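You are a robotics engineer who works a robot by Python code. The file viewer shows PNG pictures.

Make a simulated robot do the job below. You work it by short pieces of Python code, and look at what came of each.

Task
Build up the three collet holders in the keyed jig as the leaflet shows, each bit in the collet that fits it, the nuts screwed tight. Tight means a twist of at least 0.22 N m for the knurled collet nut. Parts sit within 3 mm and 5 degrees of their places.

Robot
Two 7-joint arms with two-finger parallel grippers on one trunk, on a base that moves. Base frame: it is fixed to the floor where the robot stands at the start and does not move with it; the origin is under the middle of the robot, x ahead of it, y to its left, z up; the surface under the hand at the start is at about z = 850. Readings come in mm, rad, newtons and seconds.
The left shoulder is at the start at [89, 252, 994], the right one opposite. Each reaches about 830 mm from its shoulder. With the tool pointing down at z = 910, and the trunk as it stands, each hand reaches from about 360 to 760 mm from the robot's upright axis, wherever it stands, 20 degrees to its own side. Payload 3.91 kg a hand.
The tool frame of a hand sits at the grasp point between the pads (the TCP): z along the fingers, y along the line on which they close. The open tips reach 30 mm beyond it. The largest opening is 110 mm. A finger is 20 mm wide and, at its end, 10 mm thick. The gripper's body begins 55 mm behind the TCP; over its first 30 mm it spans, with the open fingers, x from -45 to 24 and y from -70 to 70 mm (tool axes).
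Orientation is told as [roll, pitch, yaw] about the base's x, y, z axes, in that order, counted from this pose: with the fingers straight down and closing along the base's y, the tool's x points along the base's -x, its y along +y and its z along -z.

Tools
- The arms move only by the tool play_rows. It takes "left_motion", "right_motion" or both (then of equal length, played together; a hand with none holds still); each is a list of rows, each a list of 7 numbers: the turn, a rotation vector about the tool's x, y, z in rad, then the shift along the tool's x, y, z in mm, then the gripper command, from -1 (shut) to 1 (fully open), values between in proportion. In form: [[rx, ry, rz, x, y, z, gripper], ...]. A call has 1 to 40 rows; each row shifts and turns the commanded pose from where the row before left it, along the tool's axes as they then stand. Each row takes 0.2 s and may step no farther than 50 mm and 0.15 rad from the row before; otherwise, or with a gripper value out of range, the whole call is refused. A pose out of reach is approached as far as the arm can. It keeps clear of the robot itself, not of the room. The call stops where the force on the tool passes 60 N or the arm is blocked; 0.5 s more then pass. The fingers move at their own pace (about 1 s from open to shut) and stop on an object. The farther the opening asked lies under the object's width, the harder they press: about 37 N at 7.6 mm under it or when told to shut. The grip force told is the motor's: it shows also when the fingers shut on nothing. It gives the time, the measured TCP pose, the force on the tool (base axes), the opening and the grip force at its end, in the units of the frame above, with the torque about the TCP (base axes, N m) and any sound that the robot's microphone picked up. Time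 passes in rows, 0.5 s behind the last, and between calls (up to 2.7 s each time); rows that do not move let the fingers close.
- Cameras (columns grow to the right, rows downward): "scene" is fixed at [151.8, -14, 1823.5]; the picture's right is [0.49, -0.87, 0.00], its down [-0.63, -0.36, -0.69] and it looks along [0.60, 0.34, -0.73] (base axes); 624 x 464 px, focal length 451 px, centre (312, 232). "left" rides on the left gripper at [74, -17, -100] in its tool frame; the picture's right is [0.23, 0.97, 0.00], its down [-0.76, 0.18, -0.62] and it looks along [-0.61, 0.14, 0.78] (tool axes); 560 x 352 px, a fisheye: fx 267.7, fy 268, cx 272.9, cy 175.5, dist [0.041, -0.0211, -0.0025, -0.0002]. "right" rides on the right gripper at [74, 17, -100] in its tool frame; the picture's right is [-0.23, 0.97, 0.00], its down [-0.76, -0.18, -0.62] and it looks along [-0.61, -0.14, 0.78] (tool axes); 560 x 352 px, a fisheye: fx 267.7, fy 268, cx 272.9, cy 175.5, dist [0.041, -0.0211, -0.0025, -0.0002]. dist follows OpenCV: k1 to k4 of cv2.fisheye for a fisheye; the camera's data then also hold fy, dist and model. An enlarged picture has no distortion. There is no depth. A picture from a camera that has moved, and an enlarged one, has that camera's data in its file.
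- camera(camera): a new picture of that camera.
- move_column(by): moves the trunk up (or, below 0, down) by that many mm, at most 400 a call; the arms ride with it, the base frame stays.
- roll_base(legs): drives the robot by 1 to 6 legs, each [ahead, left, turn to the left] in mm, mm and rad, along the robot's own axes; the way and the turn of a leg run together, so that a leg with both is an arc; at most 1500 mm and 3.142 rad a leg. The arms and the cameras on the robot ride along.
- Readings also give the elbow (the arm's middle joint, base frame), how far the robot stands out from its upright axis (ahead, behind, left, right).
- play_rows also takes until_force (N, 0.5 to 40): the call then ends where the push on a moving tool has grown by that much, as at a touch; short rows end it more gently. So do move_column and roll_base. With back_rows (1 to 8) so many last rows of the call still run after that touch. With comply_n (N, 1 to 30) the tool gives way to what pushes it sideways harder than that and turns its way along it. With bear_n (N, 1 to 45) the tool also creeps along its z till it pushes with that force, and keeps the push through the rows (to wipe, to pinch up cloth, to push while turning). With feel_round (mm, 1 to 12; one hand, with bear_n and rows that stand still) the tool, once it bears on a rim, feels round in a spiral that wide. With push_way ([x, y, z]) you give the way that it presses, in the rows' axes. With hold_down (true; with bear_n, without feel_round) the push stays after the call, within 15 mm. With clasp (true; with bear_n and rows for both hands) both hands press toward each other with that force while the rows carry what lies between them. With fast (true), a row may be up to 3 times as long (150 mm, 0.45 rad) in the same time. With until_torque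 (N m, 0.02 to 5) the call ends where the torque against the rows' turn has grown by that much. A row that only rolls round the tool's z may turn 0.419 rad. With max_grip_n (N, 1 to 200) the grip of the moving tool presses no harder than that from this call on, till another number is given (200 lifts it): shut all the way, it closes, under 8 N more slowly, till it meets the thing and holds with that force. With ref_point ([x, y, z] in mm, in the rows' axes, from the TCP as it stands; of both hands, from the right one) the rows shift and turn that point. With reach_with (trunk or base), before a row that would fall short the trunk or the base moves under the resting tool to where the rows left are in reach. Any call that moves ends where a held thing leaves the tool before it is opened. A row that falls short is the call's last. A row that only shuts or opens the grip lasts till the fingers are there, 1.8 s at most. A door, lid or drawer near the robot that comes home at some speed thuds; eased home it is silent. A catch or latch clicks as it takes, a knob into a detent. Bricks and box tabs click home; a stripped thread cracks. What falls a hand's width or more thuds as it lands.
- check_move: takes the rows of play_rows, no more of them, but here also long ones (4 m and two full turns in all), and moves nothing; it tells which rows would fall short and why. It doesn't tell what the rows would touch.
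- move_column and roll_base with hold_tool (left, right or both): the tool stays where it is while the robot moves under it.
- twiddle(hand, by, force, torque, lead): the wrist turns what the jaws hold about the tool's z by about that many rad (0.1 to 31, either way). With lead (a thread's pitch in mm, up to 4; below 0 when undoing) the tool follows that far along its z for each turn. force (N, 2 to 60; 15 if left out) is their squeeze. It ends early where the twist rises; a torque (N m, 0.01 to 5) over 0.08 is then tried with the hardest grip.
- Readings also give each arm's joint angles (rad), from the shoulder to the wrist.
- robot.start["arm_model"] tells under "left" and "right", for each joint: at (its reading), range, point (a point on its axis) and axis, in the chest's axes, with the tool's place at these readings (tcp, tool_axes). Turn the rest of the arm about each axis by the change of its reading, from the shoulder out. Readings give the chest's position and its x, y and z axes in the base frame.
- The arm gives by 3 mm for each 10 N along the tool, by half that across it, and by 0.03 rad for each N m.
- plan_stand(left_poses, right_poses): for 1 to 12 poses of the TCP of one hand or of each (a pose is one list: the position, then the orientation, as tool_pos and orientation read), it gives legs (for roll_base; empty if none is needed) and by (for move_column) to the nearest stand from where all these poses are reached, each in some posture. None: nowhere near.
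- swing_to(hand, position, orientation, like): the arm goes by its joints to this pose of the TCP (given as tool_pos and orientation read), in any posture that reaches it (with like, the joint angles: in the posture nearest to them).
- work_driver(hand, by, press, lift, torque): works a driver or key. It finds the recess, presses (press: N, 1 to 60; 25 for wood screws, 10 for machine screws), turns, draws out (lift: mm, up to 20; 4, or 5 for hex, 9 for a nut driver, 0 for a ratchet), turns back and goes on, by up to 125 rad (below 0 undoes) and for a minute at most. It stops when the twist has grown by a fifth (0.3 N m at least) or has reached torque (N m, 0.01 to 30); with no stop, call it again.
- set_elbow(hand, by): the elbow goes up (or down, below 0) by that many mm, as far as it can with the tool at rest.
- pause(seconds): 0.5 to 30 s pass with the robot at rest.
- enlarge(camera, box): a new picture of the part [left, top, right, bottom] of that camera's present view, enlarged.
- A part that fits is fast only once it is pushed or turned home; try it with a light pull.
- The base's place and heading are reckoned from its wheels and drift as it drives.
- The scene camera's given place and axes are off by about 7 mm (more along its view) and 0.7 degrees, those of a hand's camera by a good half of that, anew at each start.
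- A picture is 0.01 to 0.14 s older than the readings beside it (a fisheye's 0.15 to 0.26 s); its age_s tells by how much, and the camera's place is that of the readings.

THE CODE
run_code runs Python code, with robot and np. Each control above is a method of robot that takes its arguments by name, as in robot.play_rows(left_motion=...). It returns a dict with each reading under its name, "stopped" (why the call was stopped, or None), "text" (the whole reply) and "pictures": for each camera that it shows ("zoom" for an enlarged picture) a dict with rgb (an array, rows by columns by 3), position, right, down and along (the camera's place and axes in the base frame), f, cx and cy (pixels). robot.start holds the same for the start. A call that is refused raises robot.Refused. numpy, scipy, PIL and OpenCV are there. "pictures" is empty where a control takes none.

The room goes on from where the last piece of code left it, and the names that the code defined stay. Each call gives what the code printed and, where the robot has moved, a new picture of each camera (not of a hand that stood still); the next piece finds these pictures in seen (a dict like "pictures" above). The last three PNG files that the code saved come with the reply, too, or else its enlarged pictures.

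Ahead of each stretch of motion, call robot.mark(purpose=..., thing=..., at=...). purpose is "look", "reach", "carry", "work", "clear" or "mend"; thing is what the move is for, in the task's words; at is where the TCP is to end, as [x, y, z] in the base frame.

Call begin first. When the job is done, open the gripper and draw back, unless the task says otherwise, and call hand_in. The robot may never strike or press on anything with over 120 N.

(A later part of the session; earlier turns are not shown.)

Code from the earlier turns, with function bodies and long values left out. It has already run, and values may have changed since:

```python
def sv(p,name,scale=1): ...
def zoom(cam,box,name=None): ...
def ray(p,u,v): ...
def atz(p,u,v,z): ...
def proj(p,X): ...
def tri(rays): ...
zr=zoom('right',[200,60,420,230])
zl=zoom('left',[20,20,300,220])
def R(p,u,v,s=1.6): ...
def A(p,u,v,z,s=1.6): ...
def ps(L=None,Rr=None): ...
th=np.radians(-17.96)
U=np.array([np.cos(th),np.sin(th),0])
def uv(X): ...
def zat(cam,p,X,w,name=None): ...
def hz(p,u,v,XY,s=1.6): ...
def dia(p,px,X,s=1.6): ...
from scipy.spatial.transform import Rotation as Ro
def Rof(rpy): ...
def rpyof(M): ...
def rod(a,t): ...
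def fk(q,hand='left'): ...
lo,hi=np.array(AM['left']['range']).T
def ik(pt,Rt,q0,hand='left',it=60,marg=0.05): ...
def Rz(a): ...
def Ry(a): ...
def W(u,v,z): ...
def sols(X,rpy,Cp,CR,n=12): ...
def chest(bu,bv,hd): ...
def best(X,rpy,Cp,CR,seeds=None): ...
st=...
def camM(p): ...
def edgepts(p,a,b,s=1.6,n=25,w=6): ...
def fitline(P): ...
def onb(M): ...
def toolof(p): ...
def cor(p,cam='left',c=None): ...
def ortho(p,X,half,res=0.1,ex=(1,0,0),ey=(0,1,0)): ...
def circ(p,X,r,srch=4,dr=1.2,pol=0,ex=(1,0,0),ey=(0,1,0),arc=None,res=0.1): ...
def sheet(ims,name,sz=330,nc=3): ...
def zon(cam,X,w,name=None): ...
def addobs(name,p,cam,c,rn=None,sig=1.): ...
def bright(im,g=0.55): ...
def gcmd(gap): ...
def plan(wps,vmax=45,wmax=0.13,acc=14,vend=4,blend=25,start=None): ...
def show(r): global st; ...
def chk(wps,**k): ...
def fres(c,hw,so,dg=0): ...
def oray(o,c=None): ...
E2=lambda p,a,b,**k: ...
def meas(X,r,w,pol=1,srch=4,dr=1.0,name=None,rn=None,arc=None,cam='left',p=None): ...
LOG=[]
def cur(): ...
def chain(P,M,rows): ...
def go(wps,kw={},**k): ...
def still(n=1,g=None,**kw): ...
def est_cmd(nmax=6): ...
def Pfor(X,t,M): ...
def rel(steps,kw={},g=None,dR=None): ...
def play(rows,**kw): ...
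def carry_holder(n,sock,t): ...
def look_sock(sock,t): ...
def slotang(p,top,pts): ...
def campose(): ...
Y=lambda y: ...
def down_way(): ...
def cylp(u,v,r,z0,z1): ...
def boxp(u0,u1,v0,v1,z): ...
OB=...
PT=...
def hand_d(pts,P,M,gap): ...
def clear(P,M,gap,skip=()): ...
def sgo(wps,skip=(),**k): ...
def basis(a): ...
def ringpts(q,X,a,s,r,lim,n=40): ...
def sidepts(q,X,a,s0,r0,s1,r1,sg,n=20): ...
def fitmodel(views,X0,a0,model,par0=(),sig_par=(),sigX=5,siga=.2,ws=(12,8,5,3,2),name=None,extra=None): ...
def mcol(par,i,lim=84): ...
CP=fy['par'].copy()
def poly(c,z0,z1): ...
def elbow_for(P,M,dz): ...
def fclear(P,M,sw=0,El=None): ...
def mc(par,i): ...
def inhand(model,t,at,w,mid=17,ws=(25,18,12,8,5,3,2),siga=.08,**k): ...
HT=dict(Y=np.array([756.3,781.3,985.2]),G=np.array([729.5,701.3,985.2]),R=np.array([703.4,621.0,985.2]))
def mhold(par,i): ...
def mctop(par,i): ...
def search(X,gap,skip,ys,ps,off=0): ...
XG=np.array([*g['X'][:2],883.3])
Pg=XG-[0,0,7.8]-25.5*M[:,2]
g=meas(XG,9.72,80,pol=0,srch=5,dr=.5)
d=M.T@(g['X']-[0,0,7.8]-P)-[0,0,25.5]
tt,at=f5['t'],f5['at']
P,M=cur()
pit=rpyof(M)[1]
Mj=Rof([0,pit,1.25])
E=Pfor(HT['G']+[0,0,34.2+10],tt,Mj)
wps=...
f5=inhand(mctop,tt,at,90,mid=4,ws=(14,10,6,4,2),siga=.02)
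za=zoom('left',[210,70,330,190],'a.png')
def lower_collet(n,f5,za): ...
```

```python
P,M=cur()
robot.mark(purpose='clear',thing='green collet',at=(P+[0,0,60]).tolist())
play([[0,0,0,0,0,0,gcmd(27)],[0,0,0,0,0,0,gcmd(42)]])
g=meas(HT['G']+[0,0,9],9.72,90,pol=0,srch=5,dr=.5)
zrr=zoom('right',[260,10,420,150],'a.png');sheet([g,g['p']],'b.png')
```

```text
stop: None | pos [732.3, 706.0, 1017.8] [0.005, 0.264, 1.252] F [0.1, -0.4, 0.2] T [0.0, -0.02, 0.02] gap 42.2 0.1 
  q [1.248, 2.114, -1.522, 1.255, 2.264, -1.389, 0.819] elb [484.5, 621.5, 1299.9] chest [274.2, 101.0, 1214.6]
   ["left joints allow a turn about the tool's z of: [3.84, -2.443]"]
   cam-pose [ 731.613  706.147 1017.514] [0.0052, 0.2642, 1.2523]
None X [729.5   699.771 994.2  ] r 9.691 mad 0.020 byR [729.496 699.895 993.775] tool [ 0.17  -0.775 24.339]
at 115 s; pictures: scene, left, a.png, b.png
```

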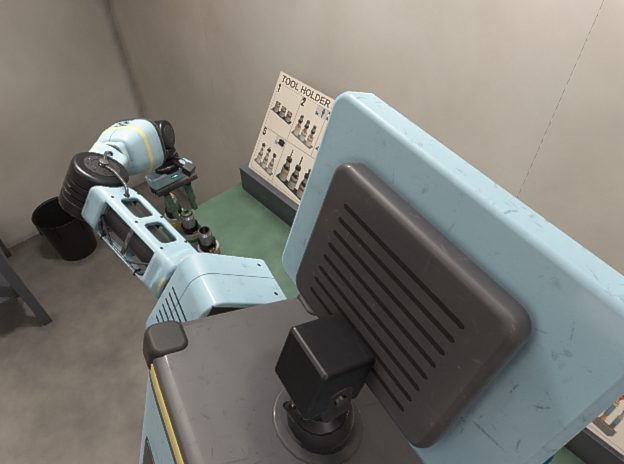

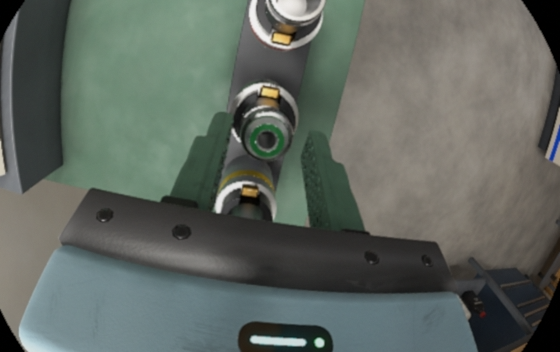

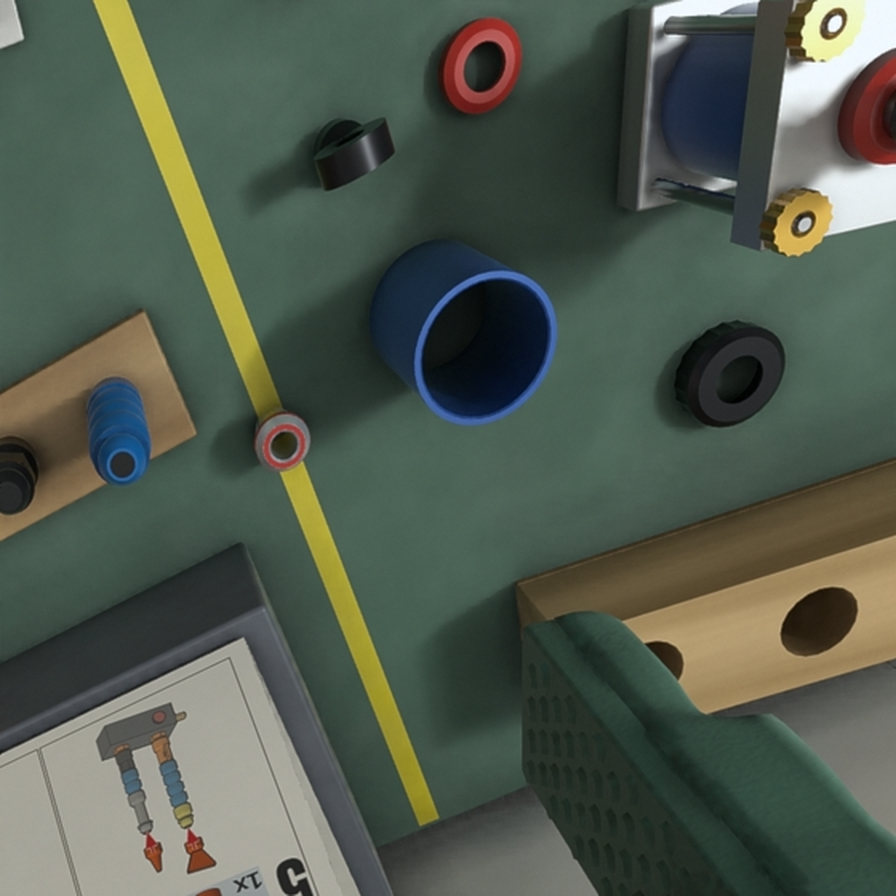

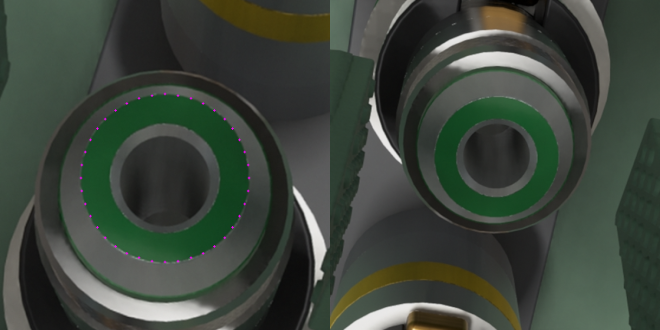

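```python
offR=np.array([790.7,-33.4,870])-A(zrr,741,379,870);print('right cam offset',offR)
XR=A(zrr,284,446,883.5)+offR;print('red',XR,uv(XR))
b=A(zrr,432,308,850)+offR;print('tube',uv(b),hz(zrr,485,347,b-offR))
b=A(zrr,117,405,866)+offR;print('hose',uv(b),hz(zrr,122,464,b-offR));X,e=tri([R(zr,119,657),R(zl,55,481)]);print(uv(X),e)
b=A(zrr,244,543,850)+offR;print('plinth',uv(b),hz(zrr,263,606,b-offR),'leaflet',uv(A(zrr,245,640,925)+offR))
b=A(zrr,338,145,850)+offR;print('eye',uv(b),hz(zrr,357,157,b-offR))
print('cyl corner',uv(A(zrr,617,206,850)+offR),uv(A(zrr,761,249,987)+offR))
```

```text
right cam offset [-0.122  1.994  0.   ]
red [ 659.624 -198.83   883.5  ] [688.792  14.256 883.5  ]
tube [674.166  97.374 850.   ] (np.float64(936.7), np.float64(0.4))
hose [641.072 -48.228 866.   ] (np.float64(961.1), np.float64(1.3))
[646.421 -51.959 953.326] [np.float64(0.7977315374877016), np.float64(0.7977315374877174)]
plinth [734.337 -19.843 850.   ] (np.float64(933.8), np.float64(1.2)) leaflet [749.687 -35.105 925.   ]
eye [595.442  79.442 850.   ] (np.float64(894.7), np.float64(1.1))
cyl corner [672.872 180.972 850.   ] [671.852 181.313 987.   ]
at 115 s; pictures: none, as the robot has not moved
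```

```python
OB['blue']=cylp(674,97.4,29.5,850,938);OB['bluebit']=cylp(642,-49,14,860,962);OB['plinth2']=boxp(734,945,-450,-20,934);OB['eye']=cylp(595,79,18,850,900)
OB['leaf2']=np.array([W(750+f*150,v,925+f*280) for f in np.linspace(0,1,25) for v in np.linspace(-35,-450,30)]);OB['plinth']=boxp(734,945,560,1020,934)
for o in search(XR-[0,0,7.8],42,[],range(-100,101,10),(-15,-8,0,8,15),25.5)[:12]: print(o)
for y,p in ((-80,0),(-30,0),(0,0),(-80,-10)):
    Mc=Rof([0,np.radians(p),th+np.radians(y)]);Pc=XR-[0,0,7.8]-25.5*Mc[:,2];print(y,p,clear(Pc,Mc,42),[(s,fclear(Pc,Mc,s),uv(elbow_for(Pc,Mc,s)[0]).round()) for s in (-.3,0,.3,.6)])
```

```text
(20, 'blue', 90, 0, ('cyl', 0))
(18, 'leaf2', 70, 0, ('cyl', 0))
(18, 'blue', 60, 0, ('cyl', 0))
(18, 'blue', 50, 0, ('cyl', 0))
(17, 'leaf2', 80, 0, ('cyl', 0))
(17, 'leaf2', 70, -8, ('cyl', 9))
(17, 'leaf2', 40, 0, ('cyl', 0))
(17, 'leaf2', -100, -8, ('cyl', 0))
(17, 'bluebit', 10, 0, ('cyl', 0))
(16, 'bluebit', -90, -8, ('cyl', 0))
(15, 'plinth2', 0, 8, ('cyl', 3))
(14, 'bluebit', 100, 0, ('cyl', 0))
-80 0 [('bluebit', -5), ('leaf2', 17)] [(-0.3, ('cyl', 0, 1103), array([ 608.,  312., 1103.])), (0, ('cyl', 0, 1147), array([ 619.,  310., 1147.])), (0.3, ('cyl', 17, 1190), array([ 620.,  299., 1190.])), (0.6, ('cyl', 42, 1230), array([ 612.,  279., 1230.]))]
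-30 0 [('bluebit', -6), ('blue', 18)] [(-0.3, ('cyl', 0, 1103), array([ 608.,  312., 1103.])), (0, ('cyl', 0, 1147), array([ 619.,  310., 1147.])), (0.3, ('cyl', 17, 1190), array([ 620.,  299., 1190.])), (0.6, ('cyl', 42, 1230), array([ 612.,  279., 1230.]))]
0 0 [('bluebit', 7), ('blue', 17)] [(-0.3, ('cyl', 0, 1103), array([ 608.,  312., 1103.])), (0, ('cyl', 0, 1147), array([ 619.,  310., 1147.])), (0.3, ('cyl', 17, 1190), array([ 620.,  299., 1190.])), (0.6, ('cyl', 42, 1230), array([ 612.,  279., 1230.]))]
-80 -10 [('bluebit', 10), ('blue', 20)] [(-0.3, ('cyl', 0, 1094), array([ 616.,  353., 1094.])), (0, ('cyl', 0, 1145), array([ 630.,  350., 1145.])), (0.3, ('cyl', 6, 1195), array([ 633.,  337., 1195.])), (0.6, ('cyl', 28, 1242), array([ 624.,  313., 1242.]))]
at 115 s; pictures: none, as the robot has not moved
```

```python
def simq(q0,rows,Wt=np.ones(7)):
    Cp=np.array(st['chest position']);CR=np.array(st['chest axes']).T
    q=np.array(q0,float);p,M,_,_=fk(q);out=[];Wi=np.diag(1/Wt)
    for r in rows:
        for k in range(1,5):
            pt=p+M@np.array(r[3:6])*k/4;Rt=M@Ro.from_rotvec(np.array(r[:3])*k/4).as_matrix()
            for it in range(3):
                a,B_,Pp,AX=fk(q);e=np.r_[(pt-a)/1000,Ro.from_matrix(Rt@B_.T).as_rotvec()];J=np.r_[np.cross(AX,a-Pp).T/1000,AX.T]
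                q=np.clip(q+Wi@J.T@np.linalg.solve(J@Wi@J.T+1e-5*np.eye(6),e),lo,hi)
        p,M=pt,Rt;out.append((q.copy(),Cp+CR@fk(q)[2][3]))
    return out
longs=[l[0] for l in LOG if l[0] is not None and len(l[0])>20]
q0s=[[1.806,0.665,-1.564,1.419,1.255,-1.342,1.005],[1.958,2.225,-1.714,1.435,1.361,-1.23,0.658],[1.686,0.494,-1.358,1.349,1.134,-1.449,0.895],[1.66,2.262,-1.656,1.801,1.353,-1.218,1.41],[1.634,0.297,-1.262,1.204,1.054,-1.47,0.73],[1.585,2.224,-1.607,2.023,1.36,-1.389,2.126],[1.97,1.133,-2.161,1.909,1.939,-0.853,1.871],[1.738,2.505,-1.854,1.82,0.689,-0.414,1.107],[0.827,1.11,-0.787,2.238,1.307,-1.464,2.33]]
real=[1223.8,1178.2,1261.2,1159.2,1266.5,1161.6,1258.9,1080.4,1304.8];print(len(longs))
for q0,rows,z in zip(q0s,longs,real):
    o=simq(q0,rows)[-1];print(o[0],o[1],z)
```

```text
9
[ 2.194  2.193 -1.371  1.461  1.159 -1.729  0.56 ] [ 438.417  635.092 1163.138] 1223.8
[ 1.774  0.489 -1.336  1.346  1.202 -1.526  0.882] [ 753.082  251.769 1179.064] 1178.2
[ 1.975  2.295 -1.595  1.815  1.238 -1.541  1.312] [ 400.641  637.163 1190.972] 1261.2
[ 1.683  0.28  -1.173  1.211  1.054 -1.577  0.709] [ 732.519  187.984 1151.847] 1159.2
[ 1.659  2.254 -1.509  2.048  1.379 -1.544  2.084] [ 418.206  635.4   1252.979] 1266.5
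[ 1.482  1.233 -1.215  2.043  1.436 -1.601  0.891] [ 696.246  493.279 1163.265] 1161.6
[ 2.485  2.566 -1.65   1.853  0.856 -0.995  0.31 ] [ 350.808  594.224 1059.331] 1258.9
[ 0.857  1.111 -0.69   2.292  1.392 -1.567  2.372] [ 666.642  494.264 1078.382] 1080.4
[ 1.231  2.138 -1.458  1.249  2.26  -1.441  0.824] [ 481.255  619.046 1305.046] 1304.8
at 115 s; pictures: none, as the robot has not moved
```

```python
def pre(wps,skip=(),v=False,**k):
    rows,T_=plan(wps,**k);S=simq(st['left_joint angles'],rows)
    cl=[clear(x[:3],Rof(x[3:6]),(x[6]+1)*55,skip)[0] for x in T_];fc=[fclear(x[:3],Rof(x[3:6]),El=s[1]) for x,s in zip(T_,S)]
    print(len(rows),'hand',min(cl,key=lambda a:a[1]),'fore',min(fc,key=lambda a:a[1]),'end q',S[-1][0],'elb',uv(S[-1][1]).round())
    if v: print(list(zip(cl,fc)))
P,M=cur();Mg=Rof([0,0,th+np.radians(58)]);Pg=XR-[0,0,7.8]-26*Mg[:,2]
for z1 in (1060,1030):
  for pm in (0,0.3,-0.3):
    wps=[(P+[0,0,45],M,None),(W(640,780,1060),Rof([0,pm,1.0]),None),(W(740,500,z1),Rof([0,pm,.8]),None),(W(765,290,1050),Mg,None),(W(745,120,1040),Mg,None),(Pg+[0,0,115],Mg,None),(Pg+[0,0,40],Mg,None)]
    print(z1,pm,end=' ');pre(wps,blend=40)
```

```text
1060 0 29 hand ('plinth2', 19) fore ('cyl', 0, 1104) end q [ 1.478 -0.035 -1.175  1.209  1.03  -1.773  2.367] elb [ 599.  307. 1086.]
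1060 0.3 29 hand ('plinth2', 19) fore ('cyl', 0, 1107) end q [ 1.489 -0.03  -1.193  1.209  1.05  -1.762  2.373] elb [ 601.  308. 1089.]
1060 -0.3 30 hand ('plinth2', 19) fore ('cyl', 34, 1230) end q [-1.152  2.566  1.342  1.513  1.6   -1.324  2.654] elb [ 634.  500. 1230.]
1030 0 29 hand ('plinth2', 19) fore ('cyl', 0, 1104) end q [ 1.477 -0.035 -1.172  1.209  1.028 -1.774  2.366] elb [ 599.  307. 1085.]
1030 0.3 29 hand ('plinth2', 19) fore ('cyl', 0, 1098) end q [ 1.497 -0.027 -1.205  1.209  1.063 -1.754  2.378] elb [ 602.  308. 1091.]
1030 -0.3 30 hand ('plinth2', 19) fore ('cyl', 0, 1105) end q [ 1.483 -0.033 -1.183  1.209  1.039 -1.768  2.37 ] elb [ 600.  307. 1087.]
at 115 s; pictures: none, as the robot has not moved
```

```python
robot.mark(purpose='reach',thing='red collet',at=Pg.tolist())
wps=[(P+[0,0,45],M,None),(W(640,780,1060),Rof([0,.25,1.0]),None),(W(740,500,1045),Rof([0,.2,.8]),None),(W(765,270,1055),Mg,None)]
pre(wps,blend=40);sgo(wps,blend=40)
need=elbow_for(*cur(),0.72)[0][2]-st['left_elbow'][2];print('elbow need',need)
show(robot.set_elbow(hand='left',by=float(need)));LOG.append((None,{},*cur()))
wps=[(W(745,120,1040),Mg,None),(Pg+[0,0,115],Mg,None),(Pg+[0,0,60],Mg,None)]
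pre(wps,blend=40);pre(wps+[(Pg,Mg,None)],blend=40);chk(wps+[(Pg,Mg,None)],blend=40)
```

```text
21 hand ('leaf', 40) fore ('rod', 63, 1123) end q [ 1.532  0.595 -0.927  1.638  1.277 -2.007  2.143] elb [ 619.  514. 1123.]
   cmd-meas [-0.094  0.22   0.023] [-0.0, -0.0, -0.0] n 2 rms 0.10
21 every row is in reach ('leaf', 40)
stop: None | pos [811.9, 20.1, 1054.4] [-0.002, -0.004, 0.7] F [0.2, 0.3, 0.2] T [0.0, 0.01, -0.03] gap 42.2 0.0 
  q [1.742, 0.677, -1.248, 1.635, 1.463, -1.806, 2.189] elb [756.7, 313.3, 1177.8] chest [274.2, 100.9, 1214.7]
   ["left joints allow a turn about the tool's z of: [5.061, -0.873]"]
   cam-pose [ 812.041   19.504 1054.766] [-0.0024, -0.0039, 0.7016]
   meas-target [ 1.063 -1.449 -0.234]
elbow need 189.87797445407477
stop: None | pos [811.8, 20.0, 1054.0] [-0.002, -0.004, 0.7] F [0.3, -0.6, -0.8] T [0.02, -0.02, -0.01] gap 42.2 0.0 
  q [2.501, 0.511, -2.382, 1.634, 2.119, -1.124, 2.037] elb [721.6, 289.7, 1363.4] chest [273.9, 100.8, 1214.9]
   cam-pose [ 811.957   19.448 1054.397] [-0.0022, -0.0036, 0.7016]
12 hand ('plinth2', 19) fore ('cyl', 97, 1291) end q [ 2.206 -0.144 -2.269  1.226  2.198 -1.043  2.338] elb [ 599.  274. 1291.]
13 hand ('plinth2', 19) fore ('cyl', 56, 1252) end q [ 2.089 -0.179 -2.328  1.166  2.153 -0.969  2.34 ] elb [ 601.  263. 1252.]
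13 every row is in reach
at 122 s; pictures: scene, left
```

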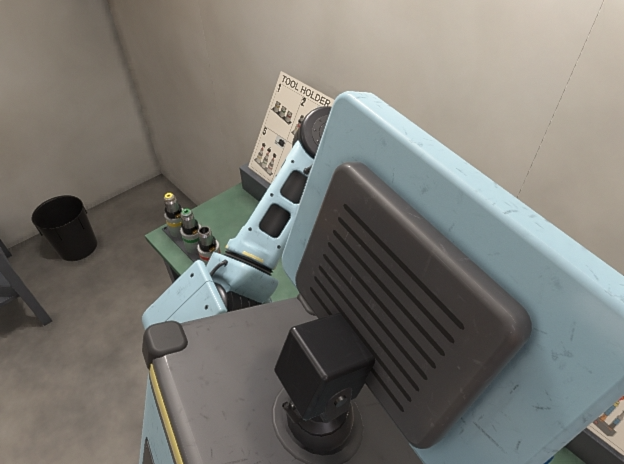

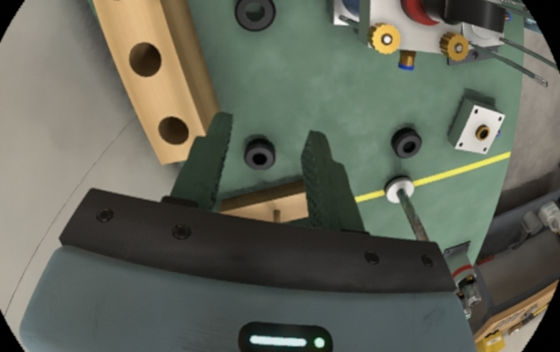

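```python
zcy3=zoom('left',[320,0,520,90],'c.png');nC3=meas(np.array([790.7,-33.4,870]),10.2,60,srch=5)
sgo(wps,blend=40)
g=meas(XR,9.72,70,pol=0,srch=7,dr=.5);sheet([g,g['p']],'a.png')
```

```text
None X [790.474 -37.498 870.   ] r 10.264 mad 0.017 byR [790.303 -37.523 871.807] tool [ 53.703 -28.484 182.887]
   cmd-meas [0. 0. 0.] [0.0, 0.0, 0.0] n 1 rms 0.00
12 every row is in reach ('plinth2', 19)
stop: None | pos [657.7, -198.2, 963.8] [-0.001, 0.002, 0.694] F [-0.6, 0.4, 0.2] T [0.01, 0.03, 0.0] gap 42.2 0.0 
  q [2.122, -0.075, -2.112, 1.236, 2.011, -1.145, 2.403] elb [671.4, 90.0, 1269.1] chest [273.8, 100.3, 1214.7]
   ["left joints allow a turn about the tool's z of: [5.411, -0.698]"]
   cam-pose [ 658.087 -197.985  964.208] [-0.0008, 0.0022, 0.6937]
   meas-target [-1.537  0.844  2.508]
None X [ 658.966 -202.174  883.5  ] r 9.696 mad 0.071 byR [ 659.088 -202.037  883.041] tool [ 2.063 -3.623 81.582]
at 124 s; pictures: scene, left, c.png, a.png
```

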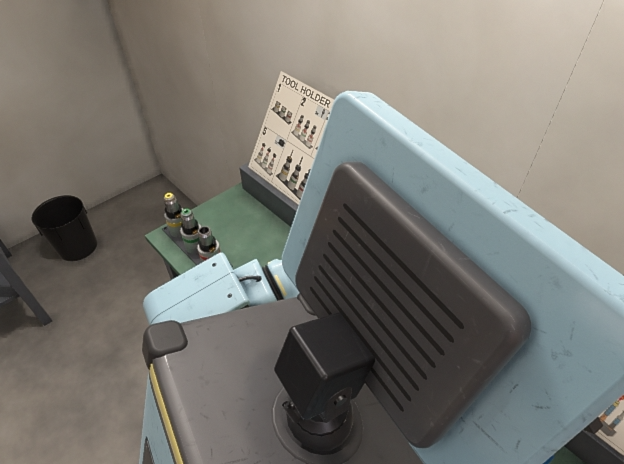

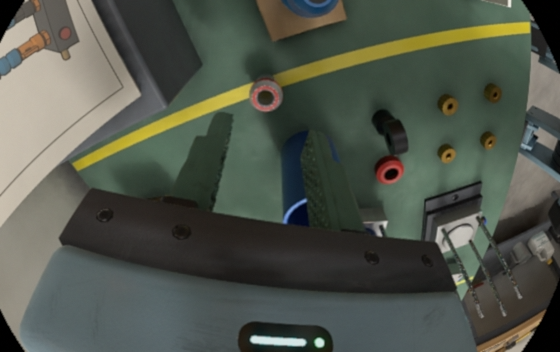

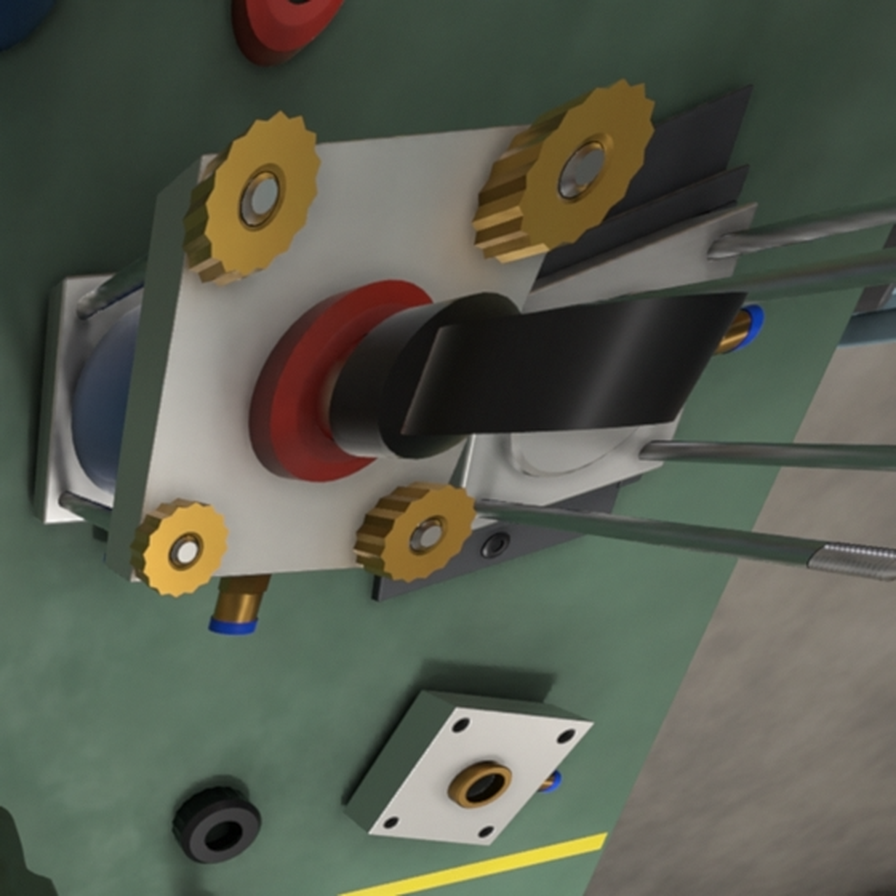

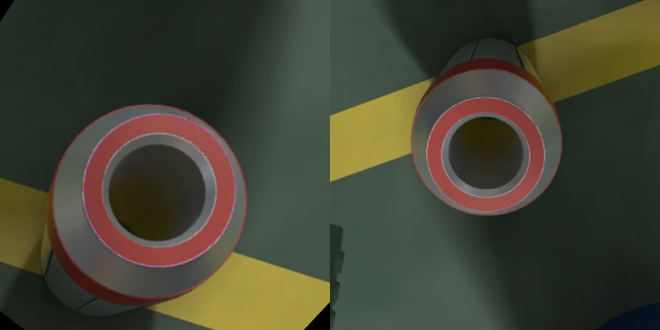

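```python
XG=np.array([*g['X'][:2],883.3]);P,M=campose();Pg=XG-[0,0,7.8]-26*M[:,2]
print(clear(Pg,M,42),fclear(Pg,M,El=np.array(st['left_elbow'])-[0,0,40]))
go([(Pg+[0,0,25],None,None),(Pg+[0,0,.5],None,None)],start=campose(),vmax=20,blend=10)
g=meas(XG,9.72,80,pol=0,srch=5,dr=.5);P,M=campose();d=M.T@((g['X']+g['Xr'])/2-[0,0,7.8]-P)-[0,0,26];print(d,g['mad'])
if g['mad']<.1 and np.abs(d).max()<4.5:
    play([[0,0,0,*map(float,d),gcmd(33)],[0,0,0,0,0,0,-1.]])
    P,M=campose();f5=inhand(mctop,M.T@(g['X']-P),M.T@[0,0,1],90,mid=4,ws=(14,10,6,4,2),siga=.02);sv(f5['vis'],'b.png',1.3)
    tt,at=f5['t'],f5['at'];P,M=cur();Mj=Rof([0,0,1.1]);E=Pfor(HT['R']+[0,0,34.2+10],tt,Mj)
    wps=[(P+[0,0,125],M,None),(W(745,120,1050),M,None),(W(765,290,1055),M,None),(W(725,540,1075),Rof([0,0,.85]),None),(W(600,740,1075),Mj,None),(E+[0,0,28],Mj,None),(E,Mj,None)]
    pre(wps,blend=35);chk(wps,blend=35)
```

```text
[('plinth2', 17), ('blue', 18)] ('cyl', 39, 1229)
stop: None | pos [659.7, -200.8, 899.4] [-0.001, 0.002, 0.694] F [-0.3, -0.2, 0.2] T [0.0, 0.0, 0.0] gap 42.2 0.1 
  q [1.998, -0.124, -2.176, 1.147, 1.965, -1.068, 2.388] elb [667.6, 75.8, 1226.0] chest [273.7, 100.4, 1214.7]
   ["left joints allow a turn about the tool's z of: [5.411, -0.698]"]
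   cam-pose [ 659.349 -201.017  900.001] [-0.0006, 0.0023, 0.694]
   meas-target [ 0.346  1.105 -1.999]
None X [ 659.672 -200.549  883.3  ] r 9.909 mad 0.055 byR [ 658.726 -201.701  885.627] tool [ 0.469 -0.18  14.976]
[-0.287 -0.037 -2.062] 0.05497661457002303
stop: None | pos [659.7, -202.9, 902.2] [-0.001, 0.002, 0.694] F [-0.7, -0.3, 0.0] T [0.0, 0.05, 0.01] gap 23.9 21.2 
  q [2.004, -0.12, -2.171, 1.148, 1.967, -1.073, 2.384] elb [663.8, 74.2, 1226.3] chest [273.8, 100.3, 1214.7]
   ["left joints allow a turn about the tool's z of: [5.411, -0.698]"]
   cam-pose [ 660.425 -201.943  902.785] [0.0004, 0.0021, 0.6936]
inhand X [ 660.256 -201.975  885.48 ] axis [0.013, -0.0193, 0.9997] par [] med 0.22 sd [0.081 0.105 0.242 0.008 0.007]
   in tool [ 1.281 -0.221 17.892] [0.0045, -0.0215, -0.9998]
28 hand ('leaf2', 22) fore ('cyl', 50, 1235) end q [ 2.312  2.289 -1.578  1.883  1.394 -1.95   1.221] elb [ 202.  725. 1128.]
28 every row is in reach
at 127 s; pictures: scene, left, b.png
```

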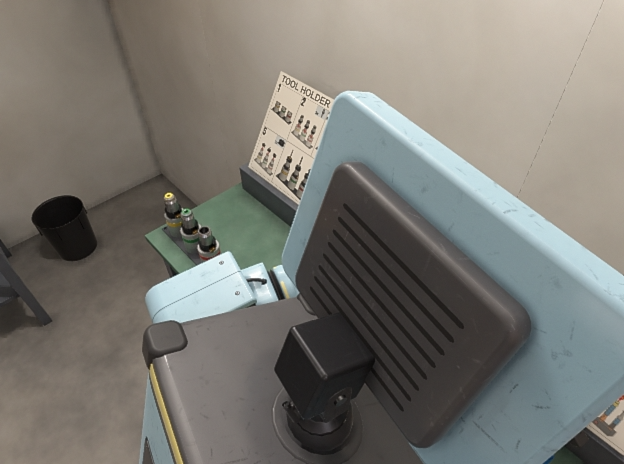

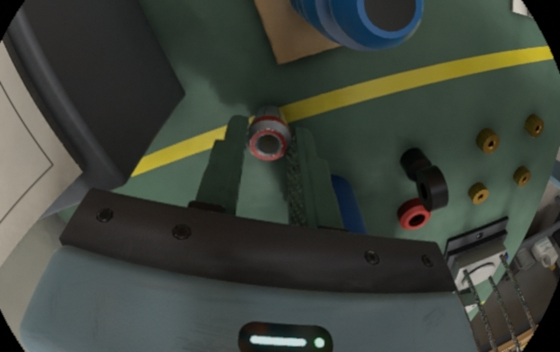

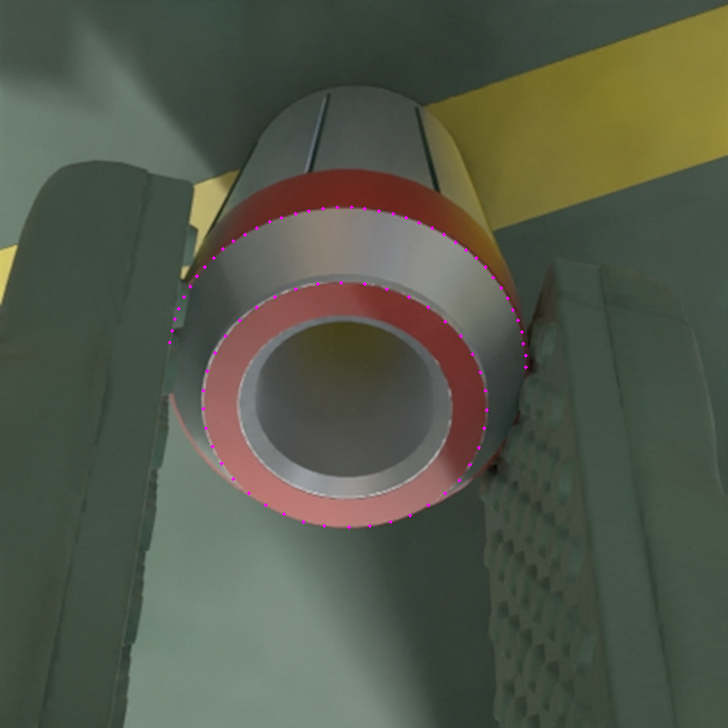

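```python
robot.mark(purpose='carry',thing='red collet',at=(E-[0,0,31]).tolist())
sgo(wps,blend=35)
def mcup(par,i): return [('r',0,CP[0],175),('r',-CP[1],CP[3],75),('r',-CP[2],CP[4],50),('r',-CP[5],CP[6],45)]
f5=inhand(mcup,tt,np.array([0,0,-1.]),90,mid=10,ws=(14,10,6,4,2),siga=.03);za=zoom('left',[210,60,330,180],'a.png');zs=zoom('scene',[150,180,250,270],'c.png');sv(f5['vis'],'b.png')
```

```text
cmd-meas [-0.849  0.074 -0.24 ] [-0.0005, -0.0005, 0.0012] n 4 rms 0.52
28 every row is in reach ('leaf2', 23)
stop: None | pos [701.3, 623.4, 1046.9] [-0.004, 0.0, 1.099] F [-0.1, -0.4, -0.3] T [0.01, 0.0, 0.02] gap 23.9 21.2 
  q [1.897, 2.313, -1.484, 1.892, 1.597, -1.656, 1.241] elb [394.7, 639.9, 1209.5] chest [273.9, 100.3, 1214.2]
   ["left joints allow a turn about the tool's z of: [4.189, -1.745]"]
   cam-pose [ 701.152  623.564 1047.475] [-0.0038, -0.0008, 1.0997]
   meas-target [-2.632  1.321  0.182]
inhand X [ 700.759  622.823 1029.504] axis [0.0081, -0.0089, 0.9999] par [] med 0.21 sd [0.033 0.093 0.188 0.002 0.001]
   in tool [ 0.945 -0.124 18.545] [0.0027, -0.0149, -0.9999]
at 133 s; pictures: scene, left, a.png, c.png, b.png
```

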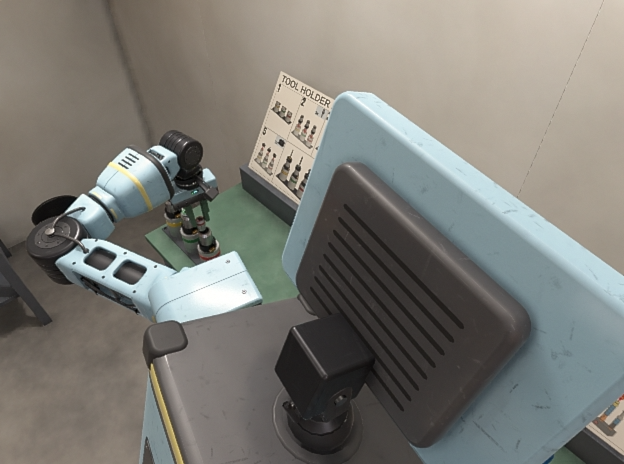

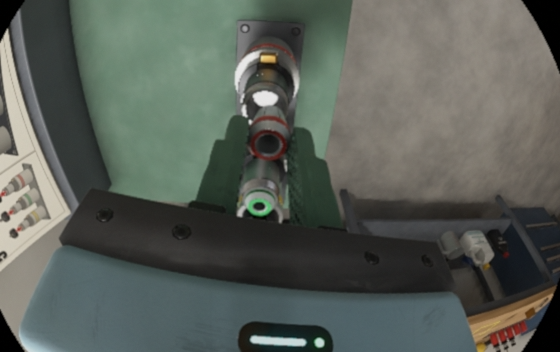

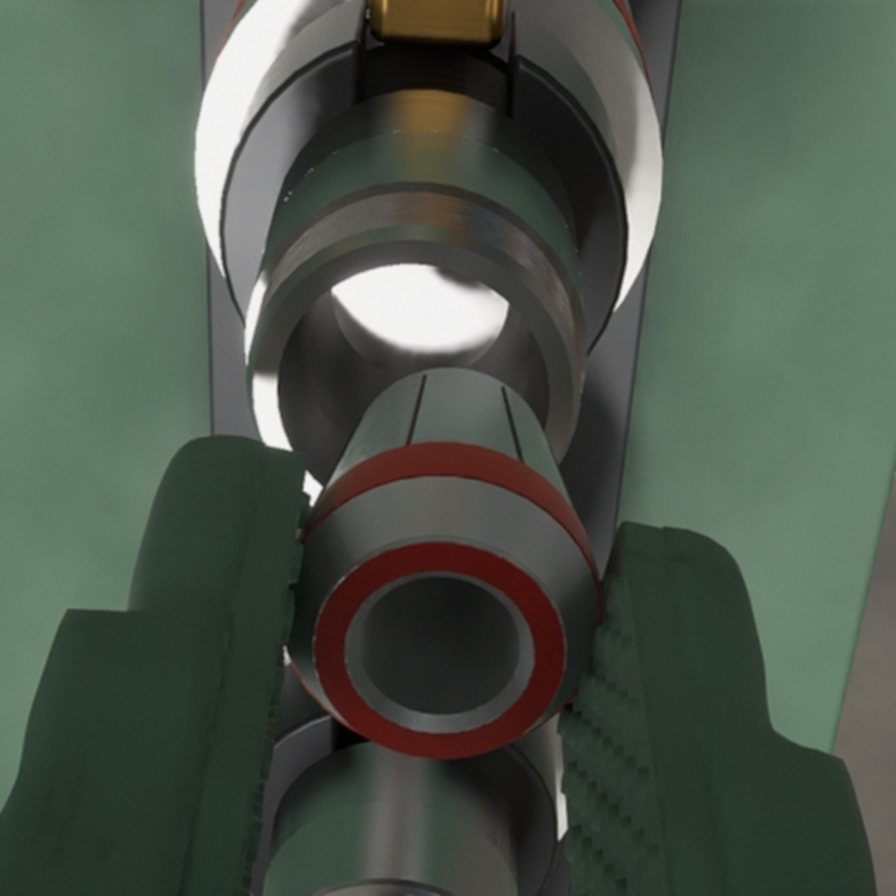

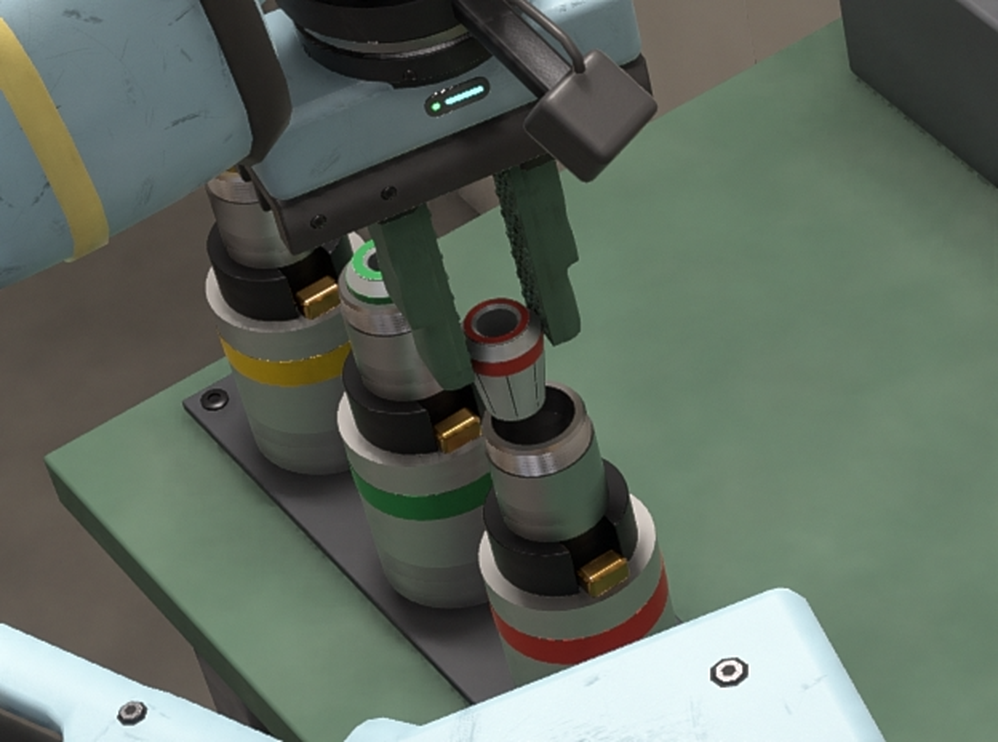

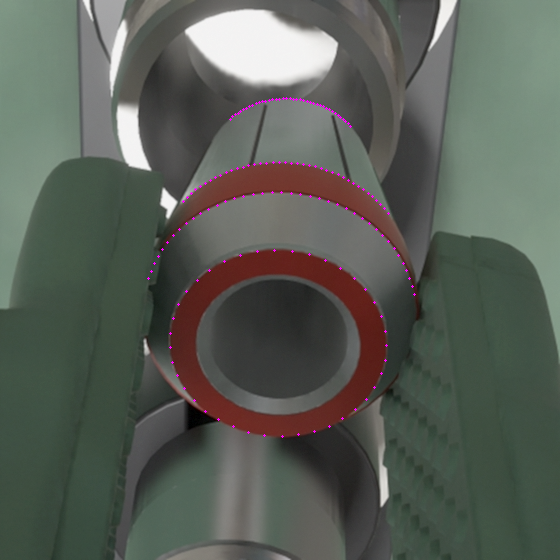

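```python
za=zoom('left',[210,35,330,155]);q=cor(za)
fh=fitmodel([q],A(cor(zoom('left',[210,60,330,180])),413,388,985),[0,0,1],lambda p,i:[('r',0,13.15,100),('r',-59.2,28.05,100)],ws=(8,6,4,2),siga=.004,name='rim');sv(fh['vis'],'b.png',1.4)
print(fh['X']-(f5['X']-15*f5['a']))
```

```text
rim X [703.372 620.451 986.135] axis [0.0018, 0.0126, 0.9999] par [] med 0.25 sd [0.103 0.16  0.466 0.001 0.002]
[  2.735  -2.505 -28.37 ]
at 133 s; pictures: b.png
```

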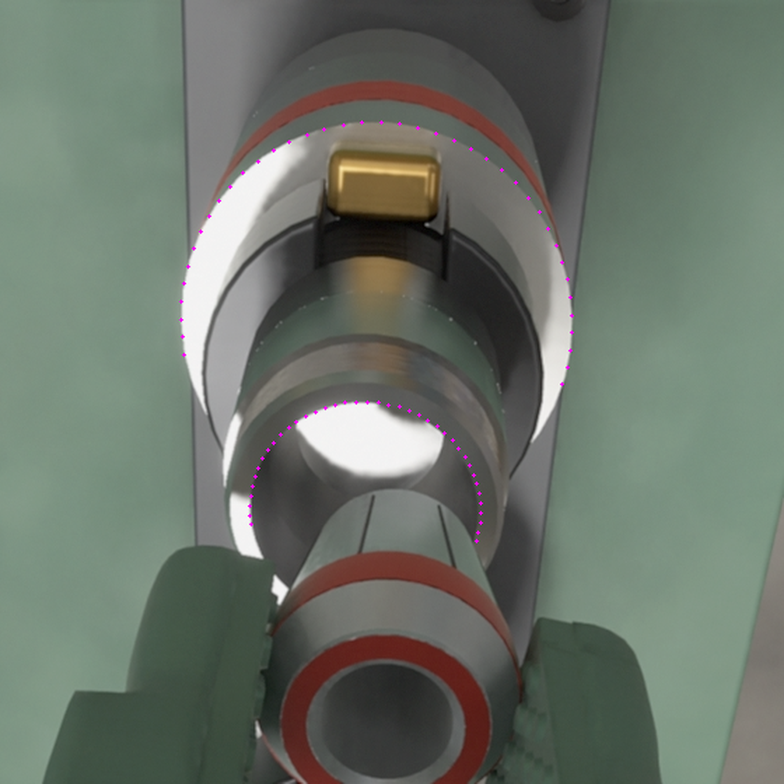

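```python
rel([(1.4,-1.1,-2),(1.4,-1.1,-3),(0,0,-4),(0,0,-4),(0,0,-4),(0,0,-4),(0,0,-3.5),(0,0,-3),(0,0,-2.5)],kw=dict(until_force=4))
zs=zoom('scene',[160,200,240,270],'c.png')
P,M=cur()
if P[2]<1021:
    robot.mark(purpose='clear',thing='red collet',at=(P+[0,0,60]).tolist())
    play([[0,0,0,0,0,0,gcmd(27)],[0,0,0,0,0,0,gcmd(38)]])
    g=meas(HT['R']+[0,0,9],9.72,90,pol=0,srch=5,dr=.5);sheet([g,g['p']],'b.png')
zrr=zoom('right',[460,10,540,95],'a.png')
```

```text
stop: None | pos [704.0, 621.0, 1018.4] [-0.004, 0.0, 1.099] F [0.0, 0.4, -0.2] T [-0.02, 0.01, -0.02] gap 23.9 20.5 
  q [1.918, 2.309, -1.574, 1.895, 1.559, -1.59, 1.248] elb [393.9, 634.9, 1198.7] chest [273.9, 100.3, 1214.4]
   ["left joints allow a turn about the tool's z of: [4.189, -1.745]"]
   cam-pose [ 704.257  620.75  1018.973] [-0.0033, 0.0007, 1.0995]
stop: None | pos [704.0, 621.1, 1018.4] [-0.004, 0.0, 1.099] F [0.9, 1.2, 1.4] T [0.05, 0.01, 0.0] gap 38.2 0.1 
  q [1.918, 2.309, -1.574, 1.895, 1.559, -1.588, 1.248] elb [393.9, 634.9, 1198.7] chest [273.8, 100.3, 1214.4]
   ["left joints allow a turn about the tool's z of: [4.189, -1.745]"]
   cam-pose [ 704.311  620.845 1018.971] [-0.0034, 0.0008, 1.0994]
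None X [704.379 620.092 994.2  ] r 9.795 mad 0.024 byR [704.215 619.528 995.195] tool [ 1.096 -0.053 24.349]
at 136 s; pictures: scene, left, c.png, b.png, a.png
```

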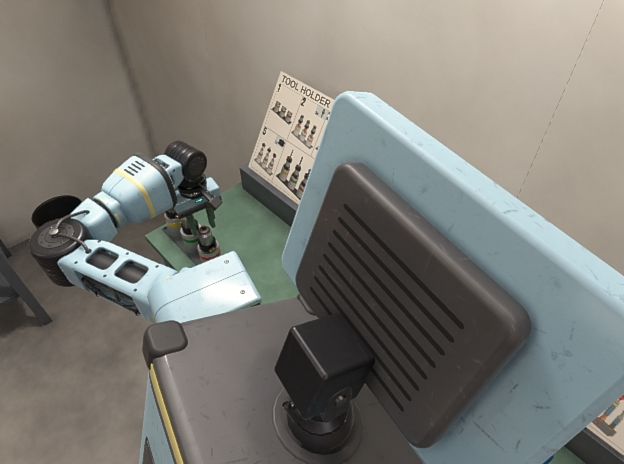

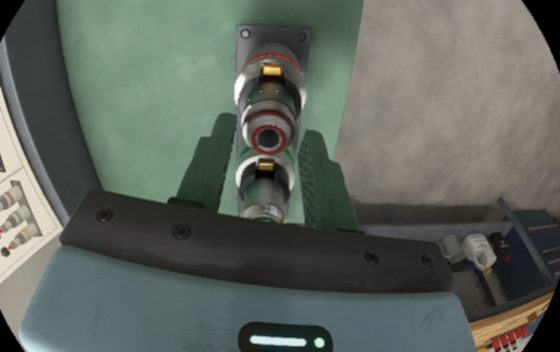

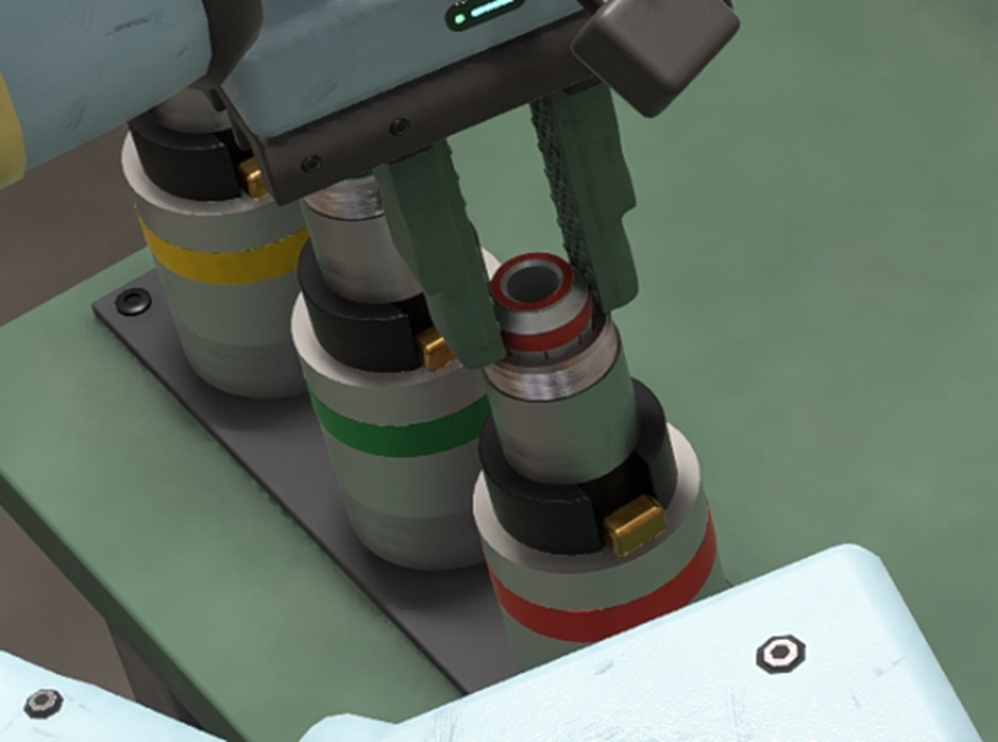

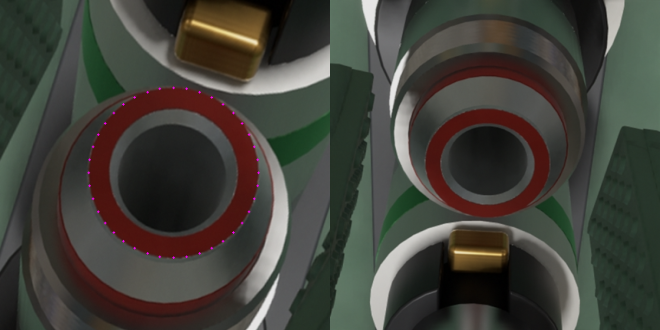

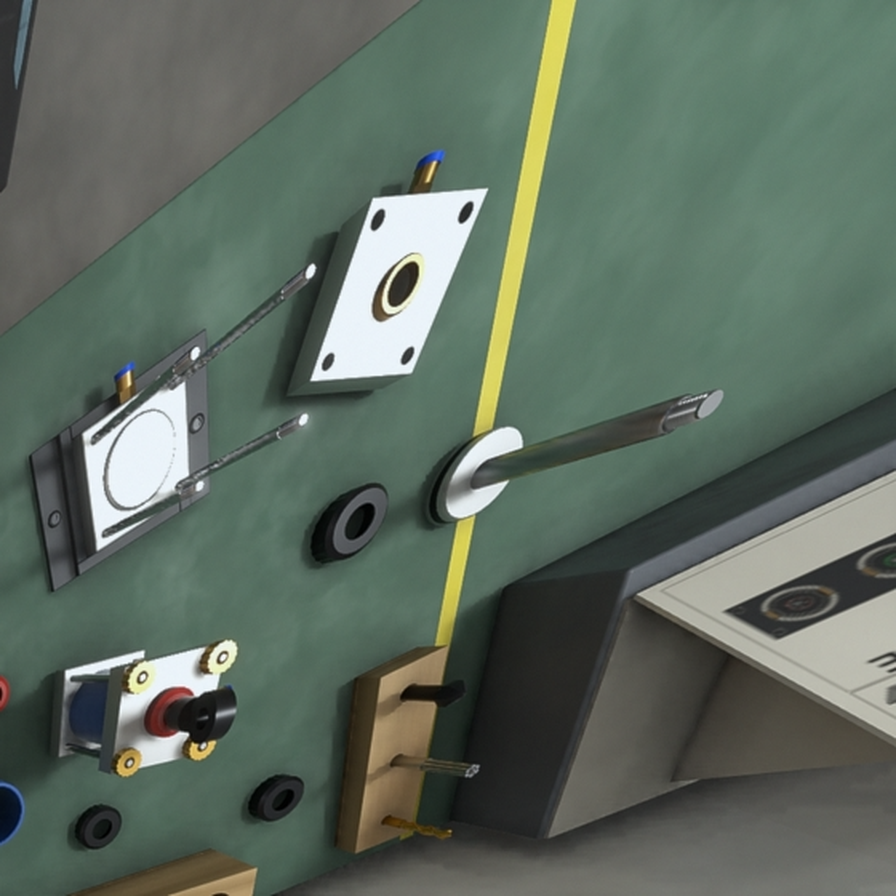

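```python
CT=dict(Y=HT['Y']+[0,0,9],G=HT['G']+[0,0,9],R=HT['R']+[0,0,9])
print('leaf edge',uv(A(zrr,638,597,934)+offR))
for o in search(W(890,478,930),30,['dr'],(-20,-10,0,10),(-20,-15,-10),12)[:6]: print(o)
P,M=cur();Mg=Rof([0,np.radians(-15),th+np.radians(0)]);XB=W(890,478,930);Pg=XB-12*Mg[:,2]
wps=[(P+[0,0,45],M,None),(W(600,720,1065),Rof([0,-.1,.7]),None),(W(740,490,1055),Rof([0,-.24,-.1]),gcmd(30)),(Pg+[0,0,95]-15*U,Mg,None),(Pg+[0,0,48],Mg,None)]
pre(wps,blend=35);chk(wps,blend=35)
```

```text
leaf edge [753.123 575.196 934.   ]
(24, 'leaf', 0, -15, ('leaf', 43))
(24, 'leaf', 0, -20, ('leaf', 50))
(23, 'wall', 10, -20, ('leaf', 52))
(21, 'wall', 0, -10, ('leaf', 34))
(17, 'wall', 10, -15, ('leaf', 44))
(15, 'leaf', -10, -15, ('leaf', 37))
19 hand ('dr', 15) fore ('leaf', 56, 1184) end q [ 1.755  1.014 -1.471  1.377  1.348 -1.328  0.631] elb [ 569.  629. 1184.]
19 every row is in reach
at 136 s; pictures: scene
```

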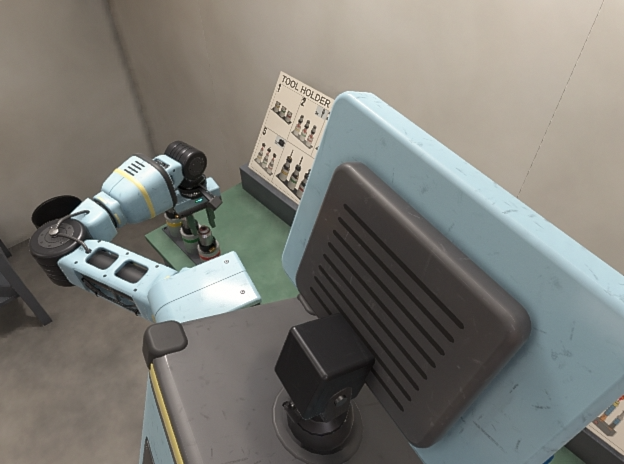

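```python
zbits=zon('right',W(835,479,915),36,'c.png')
robot.mark(purpose='reach',thing='drill bit',at=Pg.tolist())
sgo(wps,blend=35)
za=zoom('left',[215,0,335,125],'a.png');zs=zoom('scene',[145,180,235,255],'b.png')
```

```text
cmd-meas [-0.027 -0.048  0.001] [0.0, 0.0, 0.0] n 2 rms 0.02
19 every row is in reach ('dr', 15)
stop: None | pos [994.5, 180.5, 986.4] [0.005, -0.257, -0.308] F [0.0, 0.4, -0.2] T [-0.01, -0.01, 0.01] gap 31.6 0.1 
  q [1.763, 1.005, -1.482, 1.365, 1.351, -1.328, 0.63] elb [734.2, 418.1, 1183.1] chest [274.1, 100.2, 1214.1]
   ["left joints allow a turn about the tool's z of: [3.665, -2.443]"]
   cam-pose [994.611 180.86  986.482] [0.0055, -0.2579, -0.3081]
   meas-target [ 3.541 -0.372 -3.109]
at 140 s; pictures: scene, left, c.png, a.png, b.png
```

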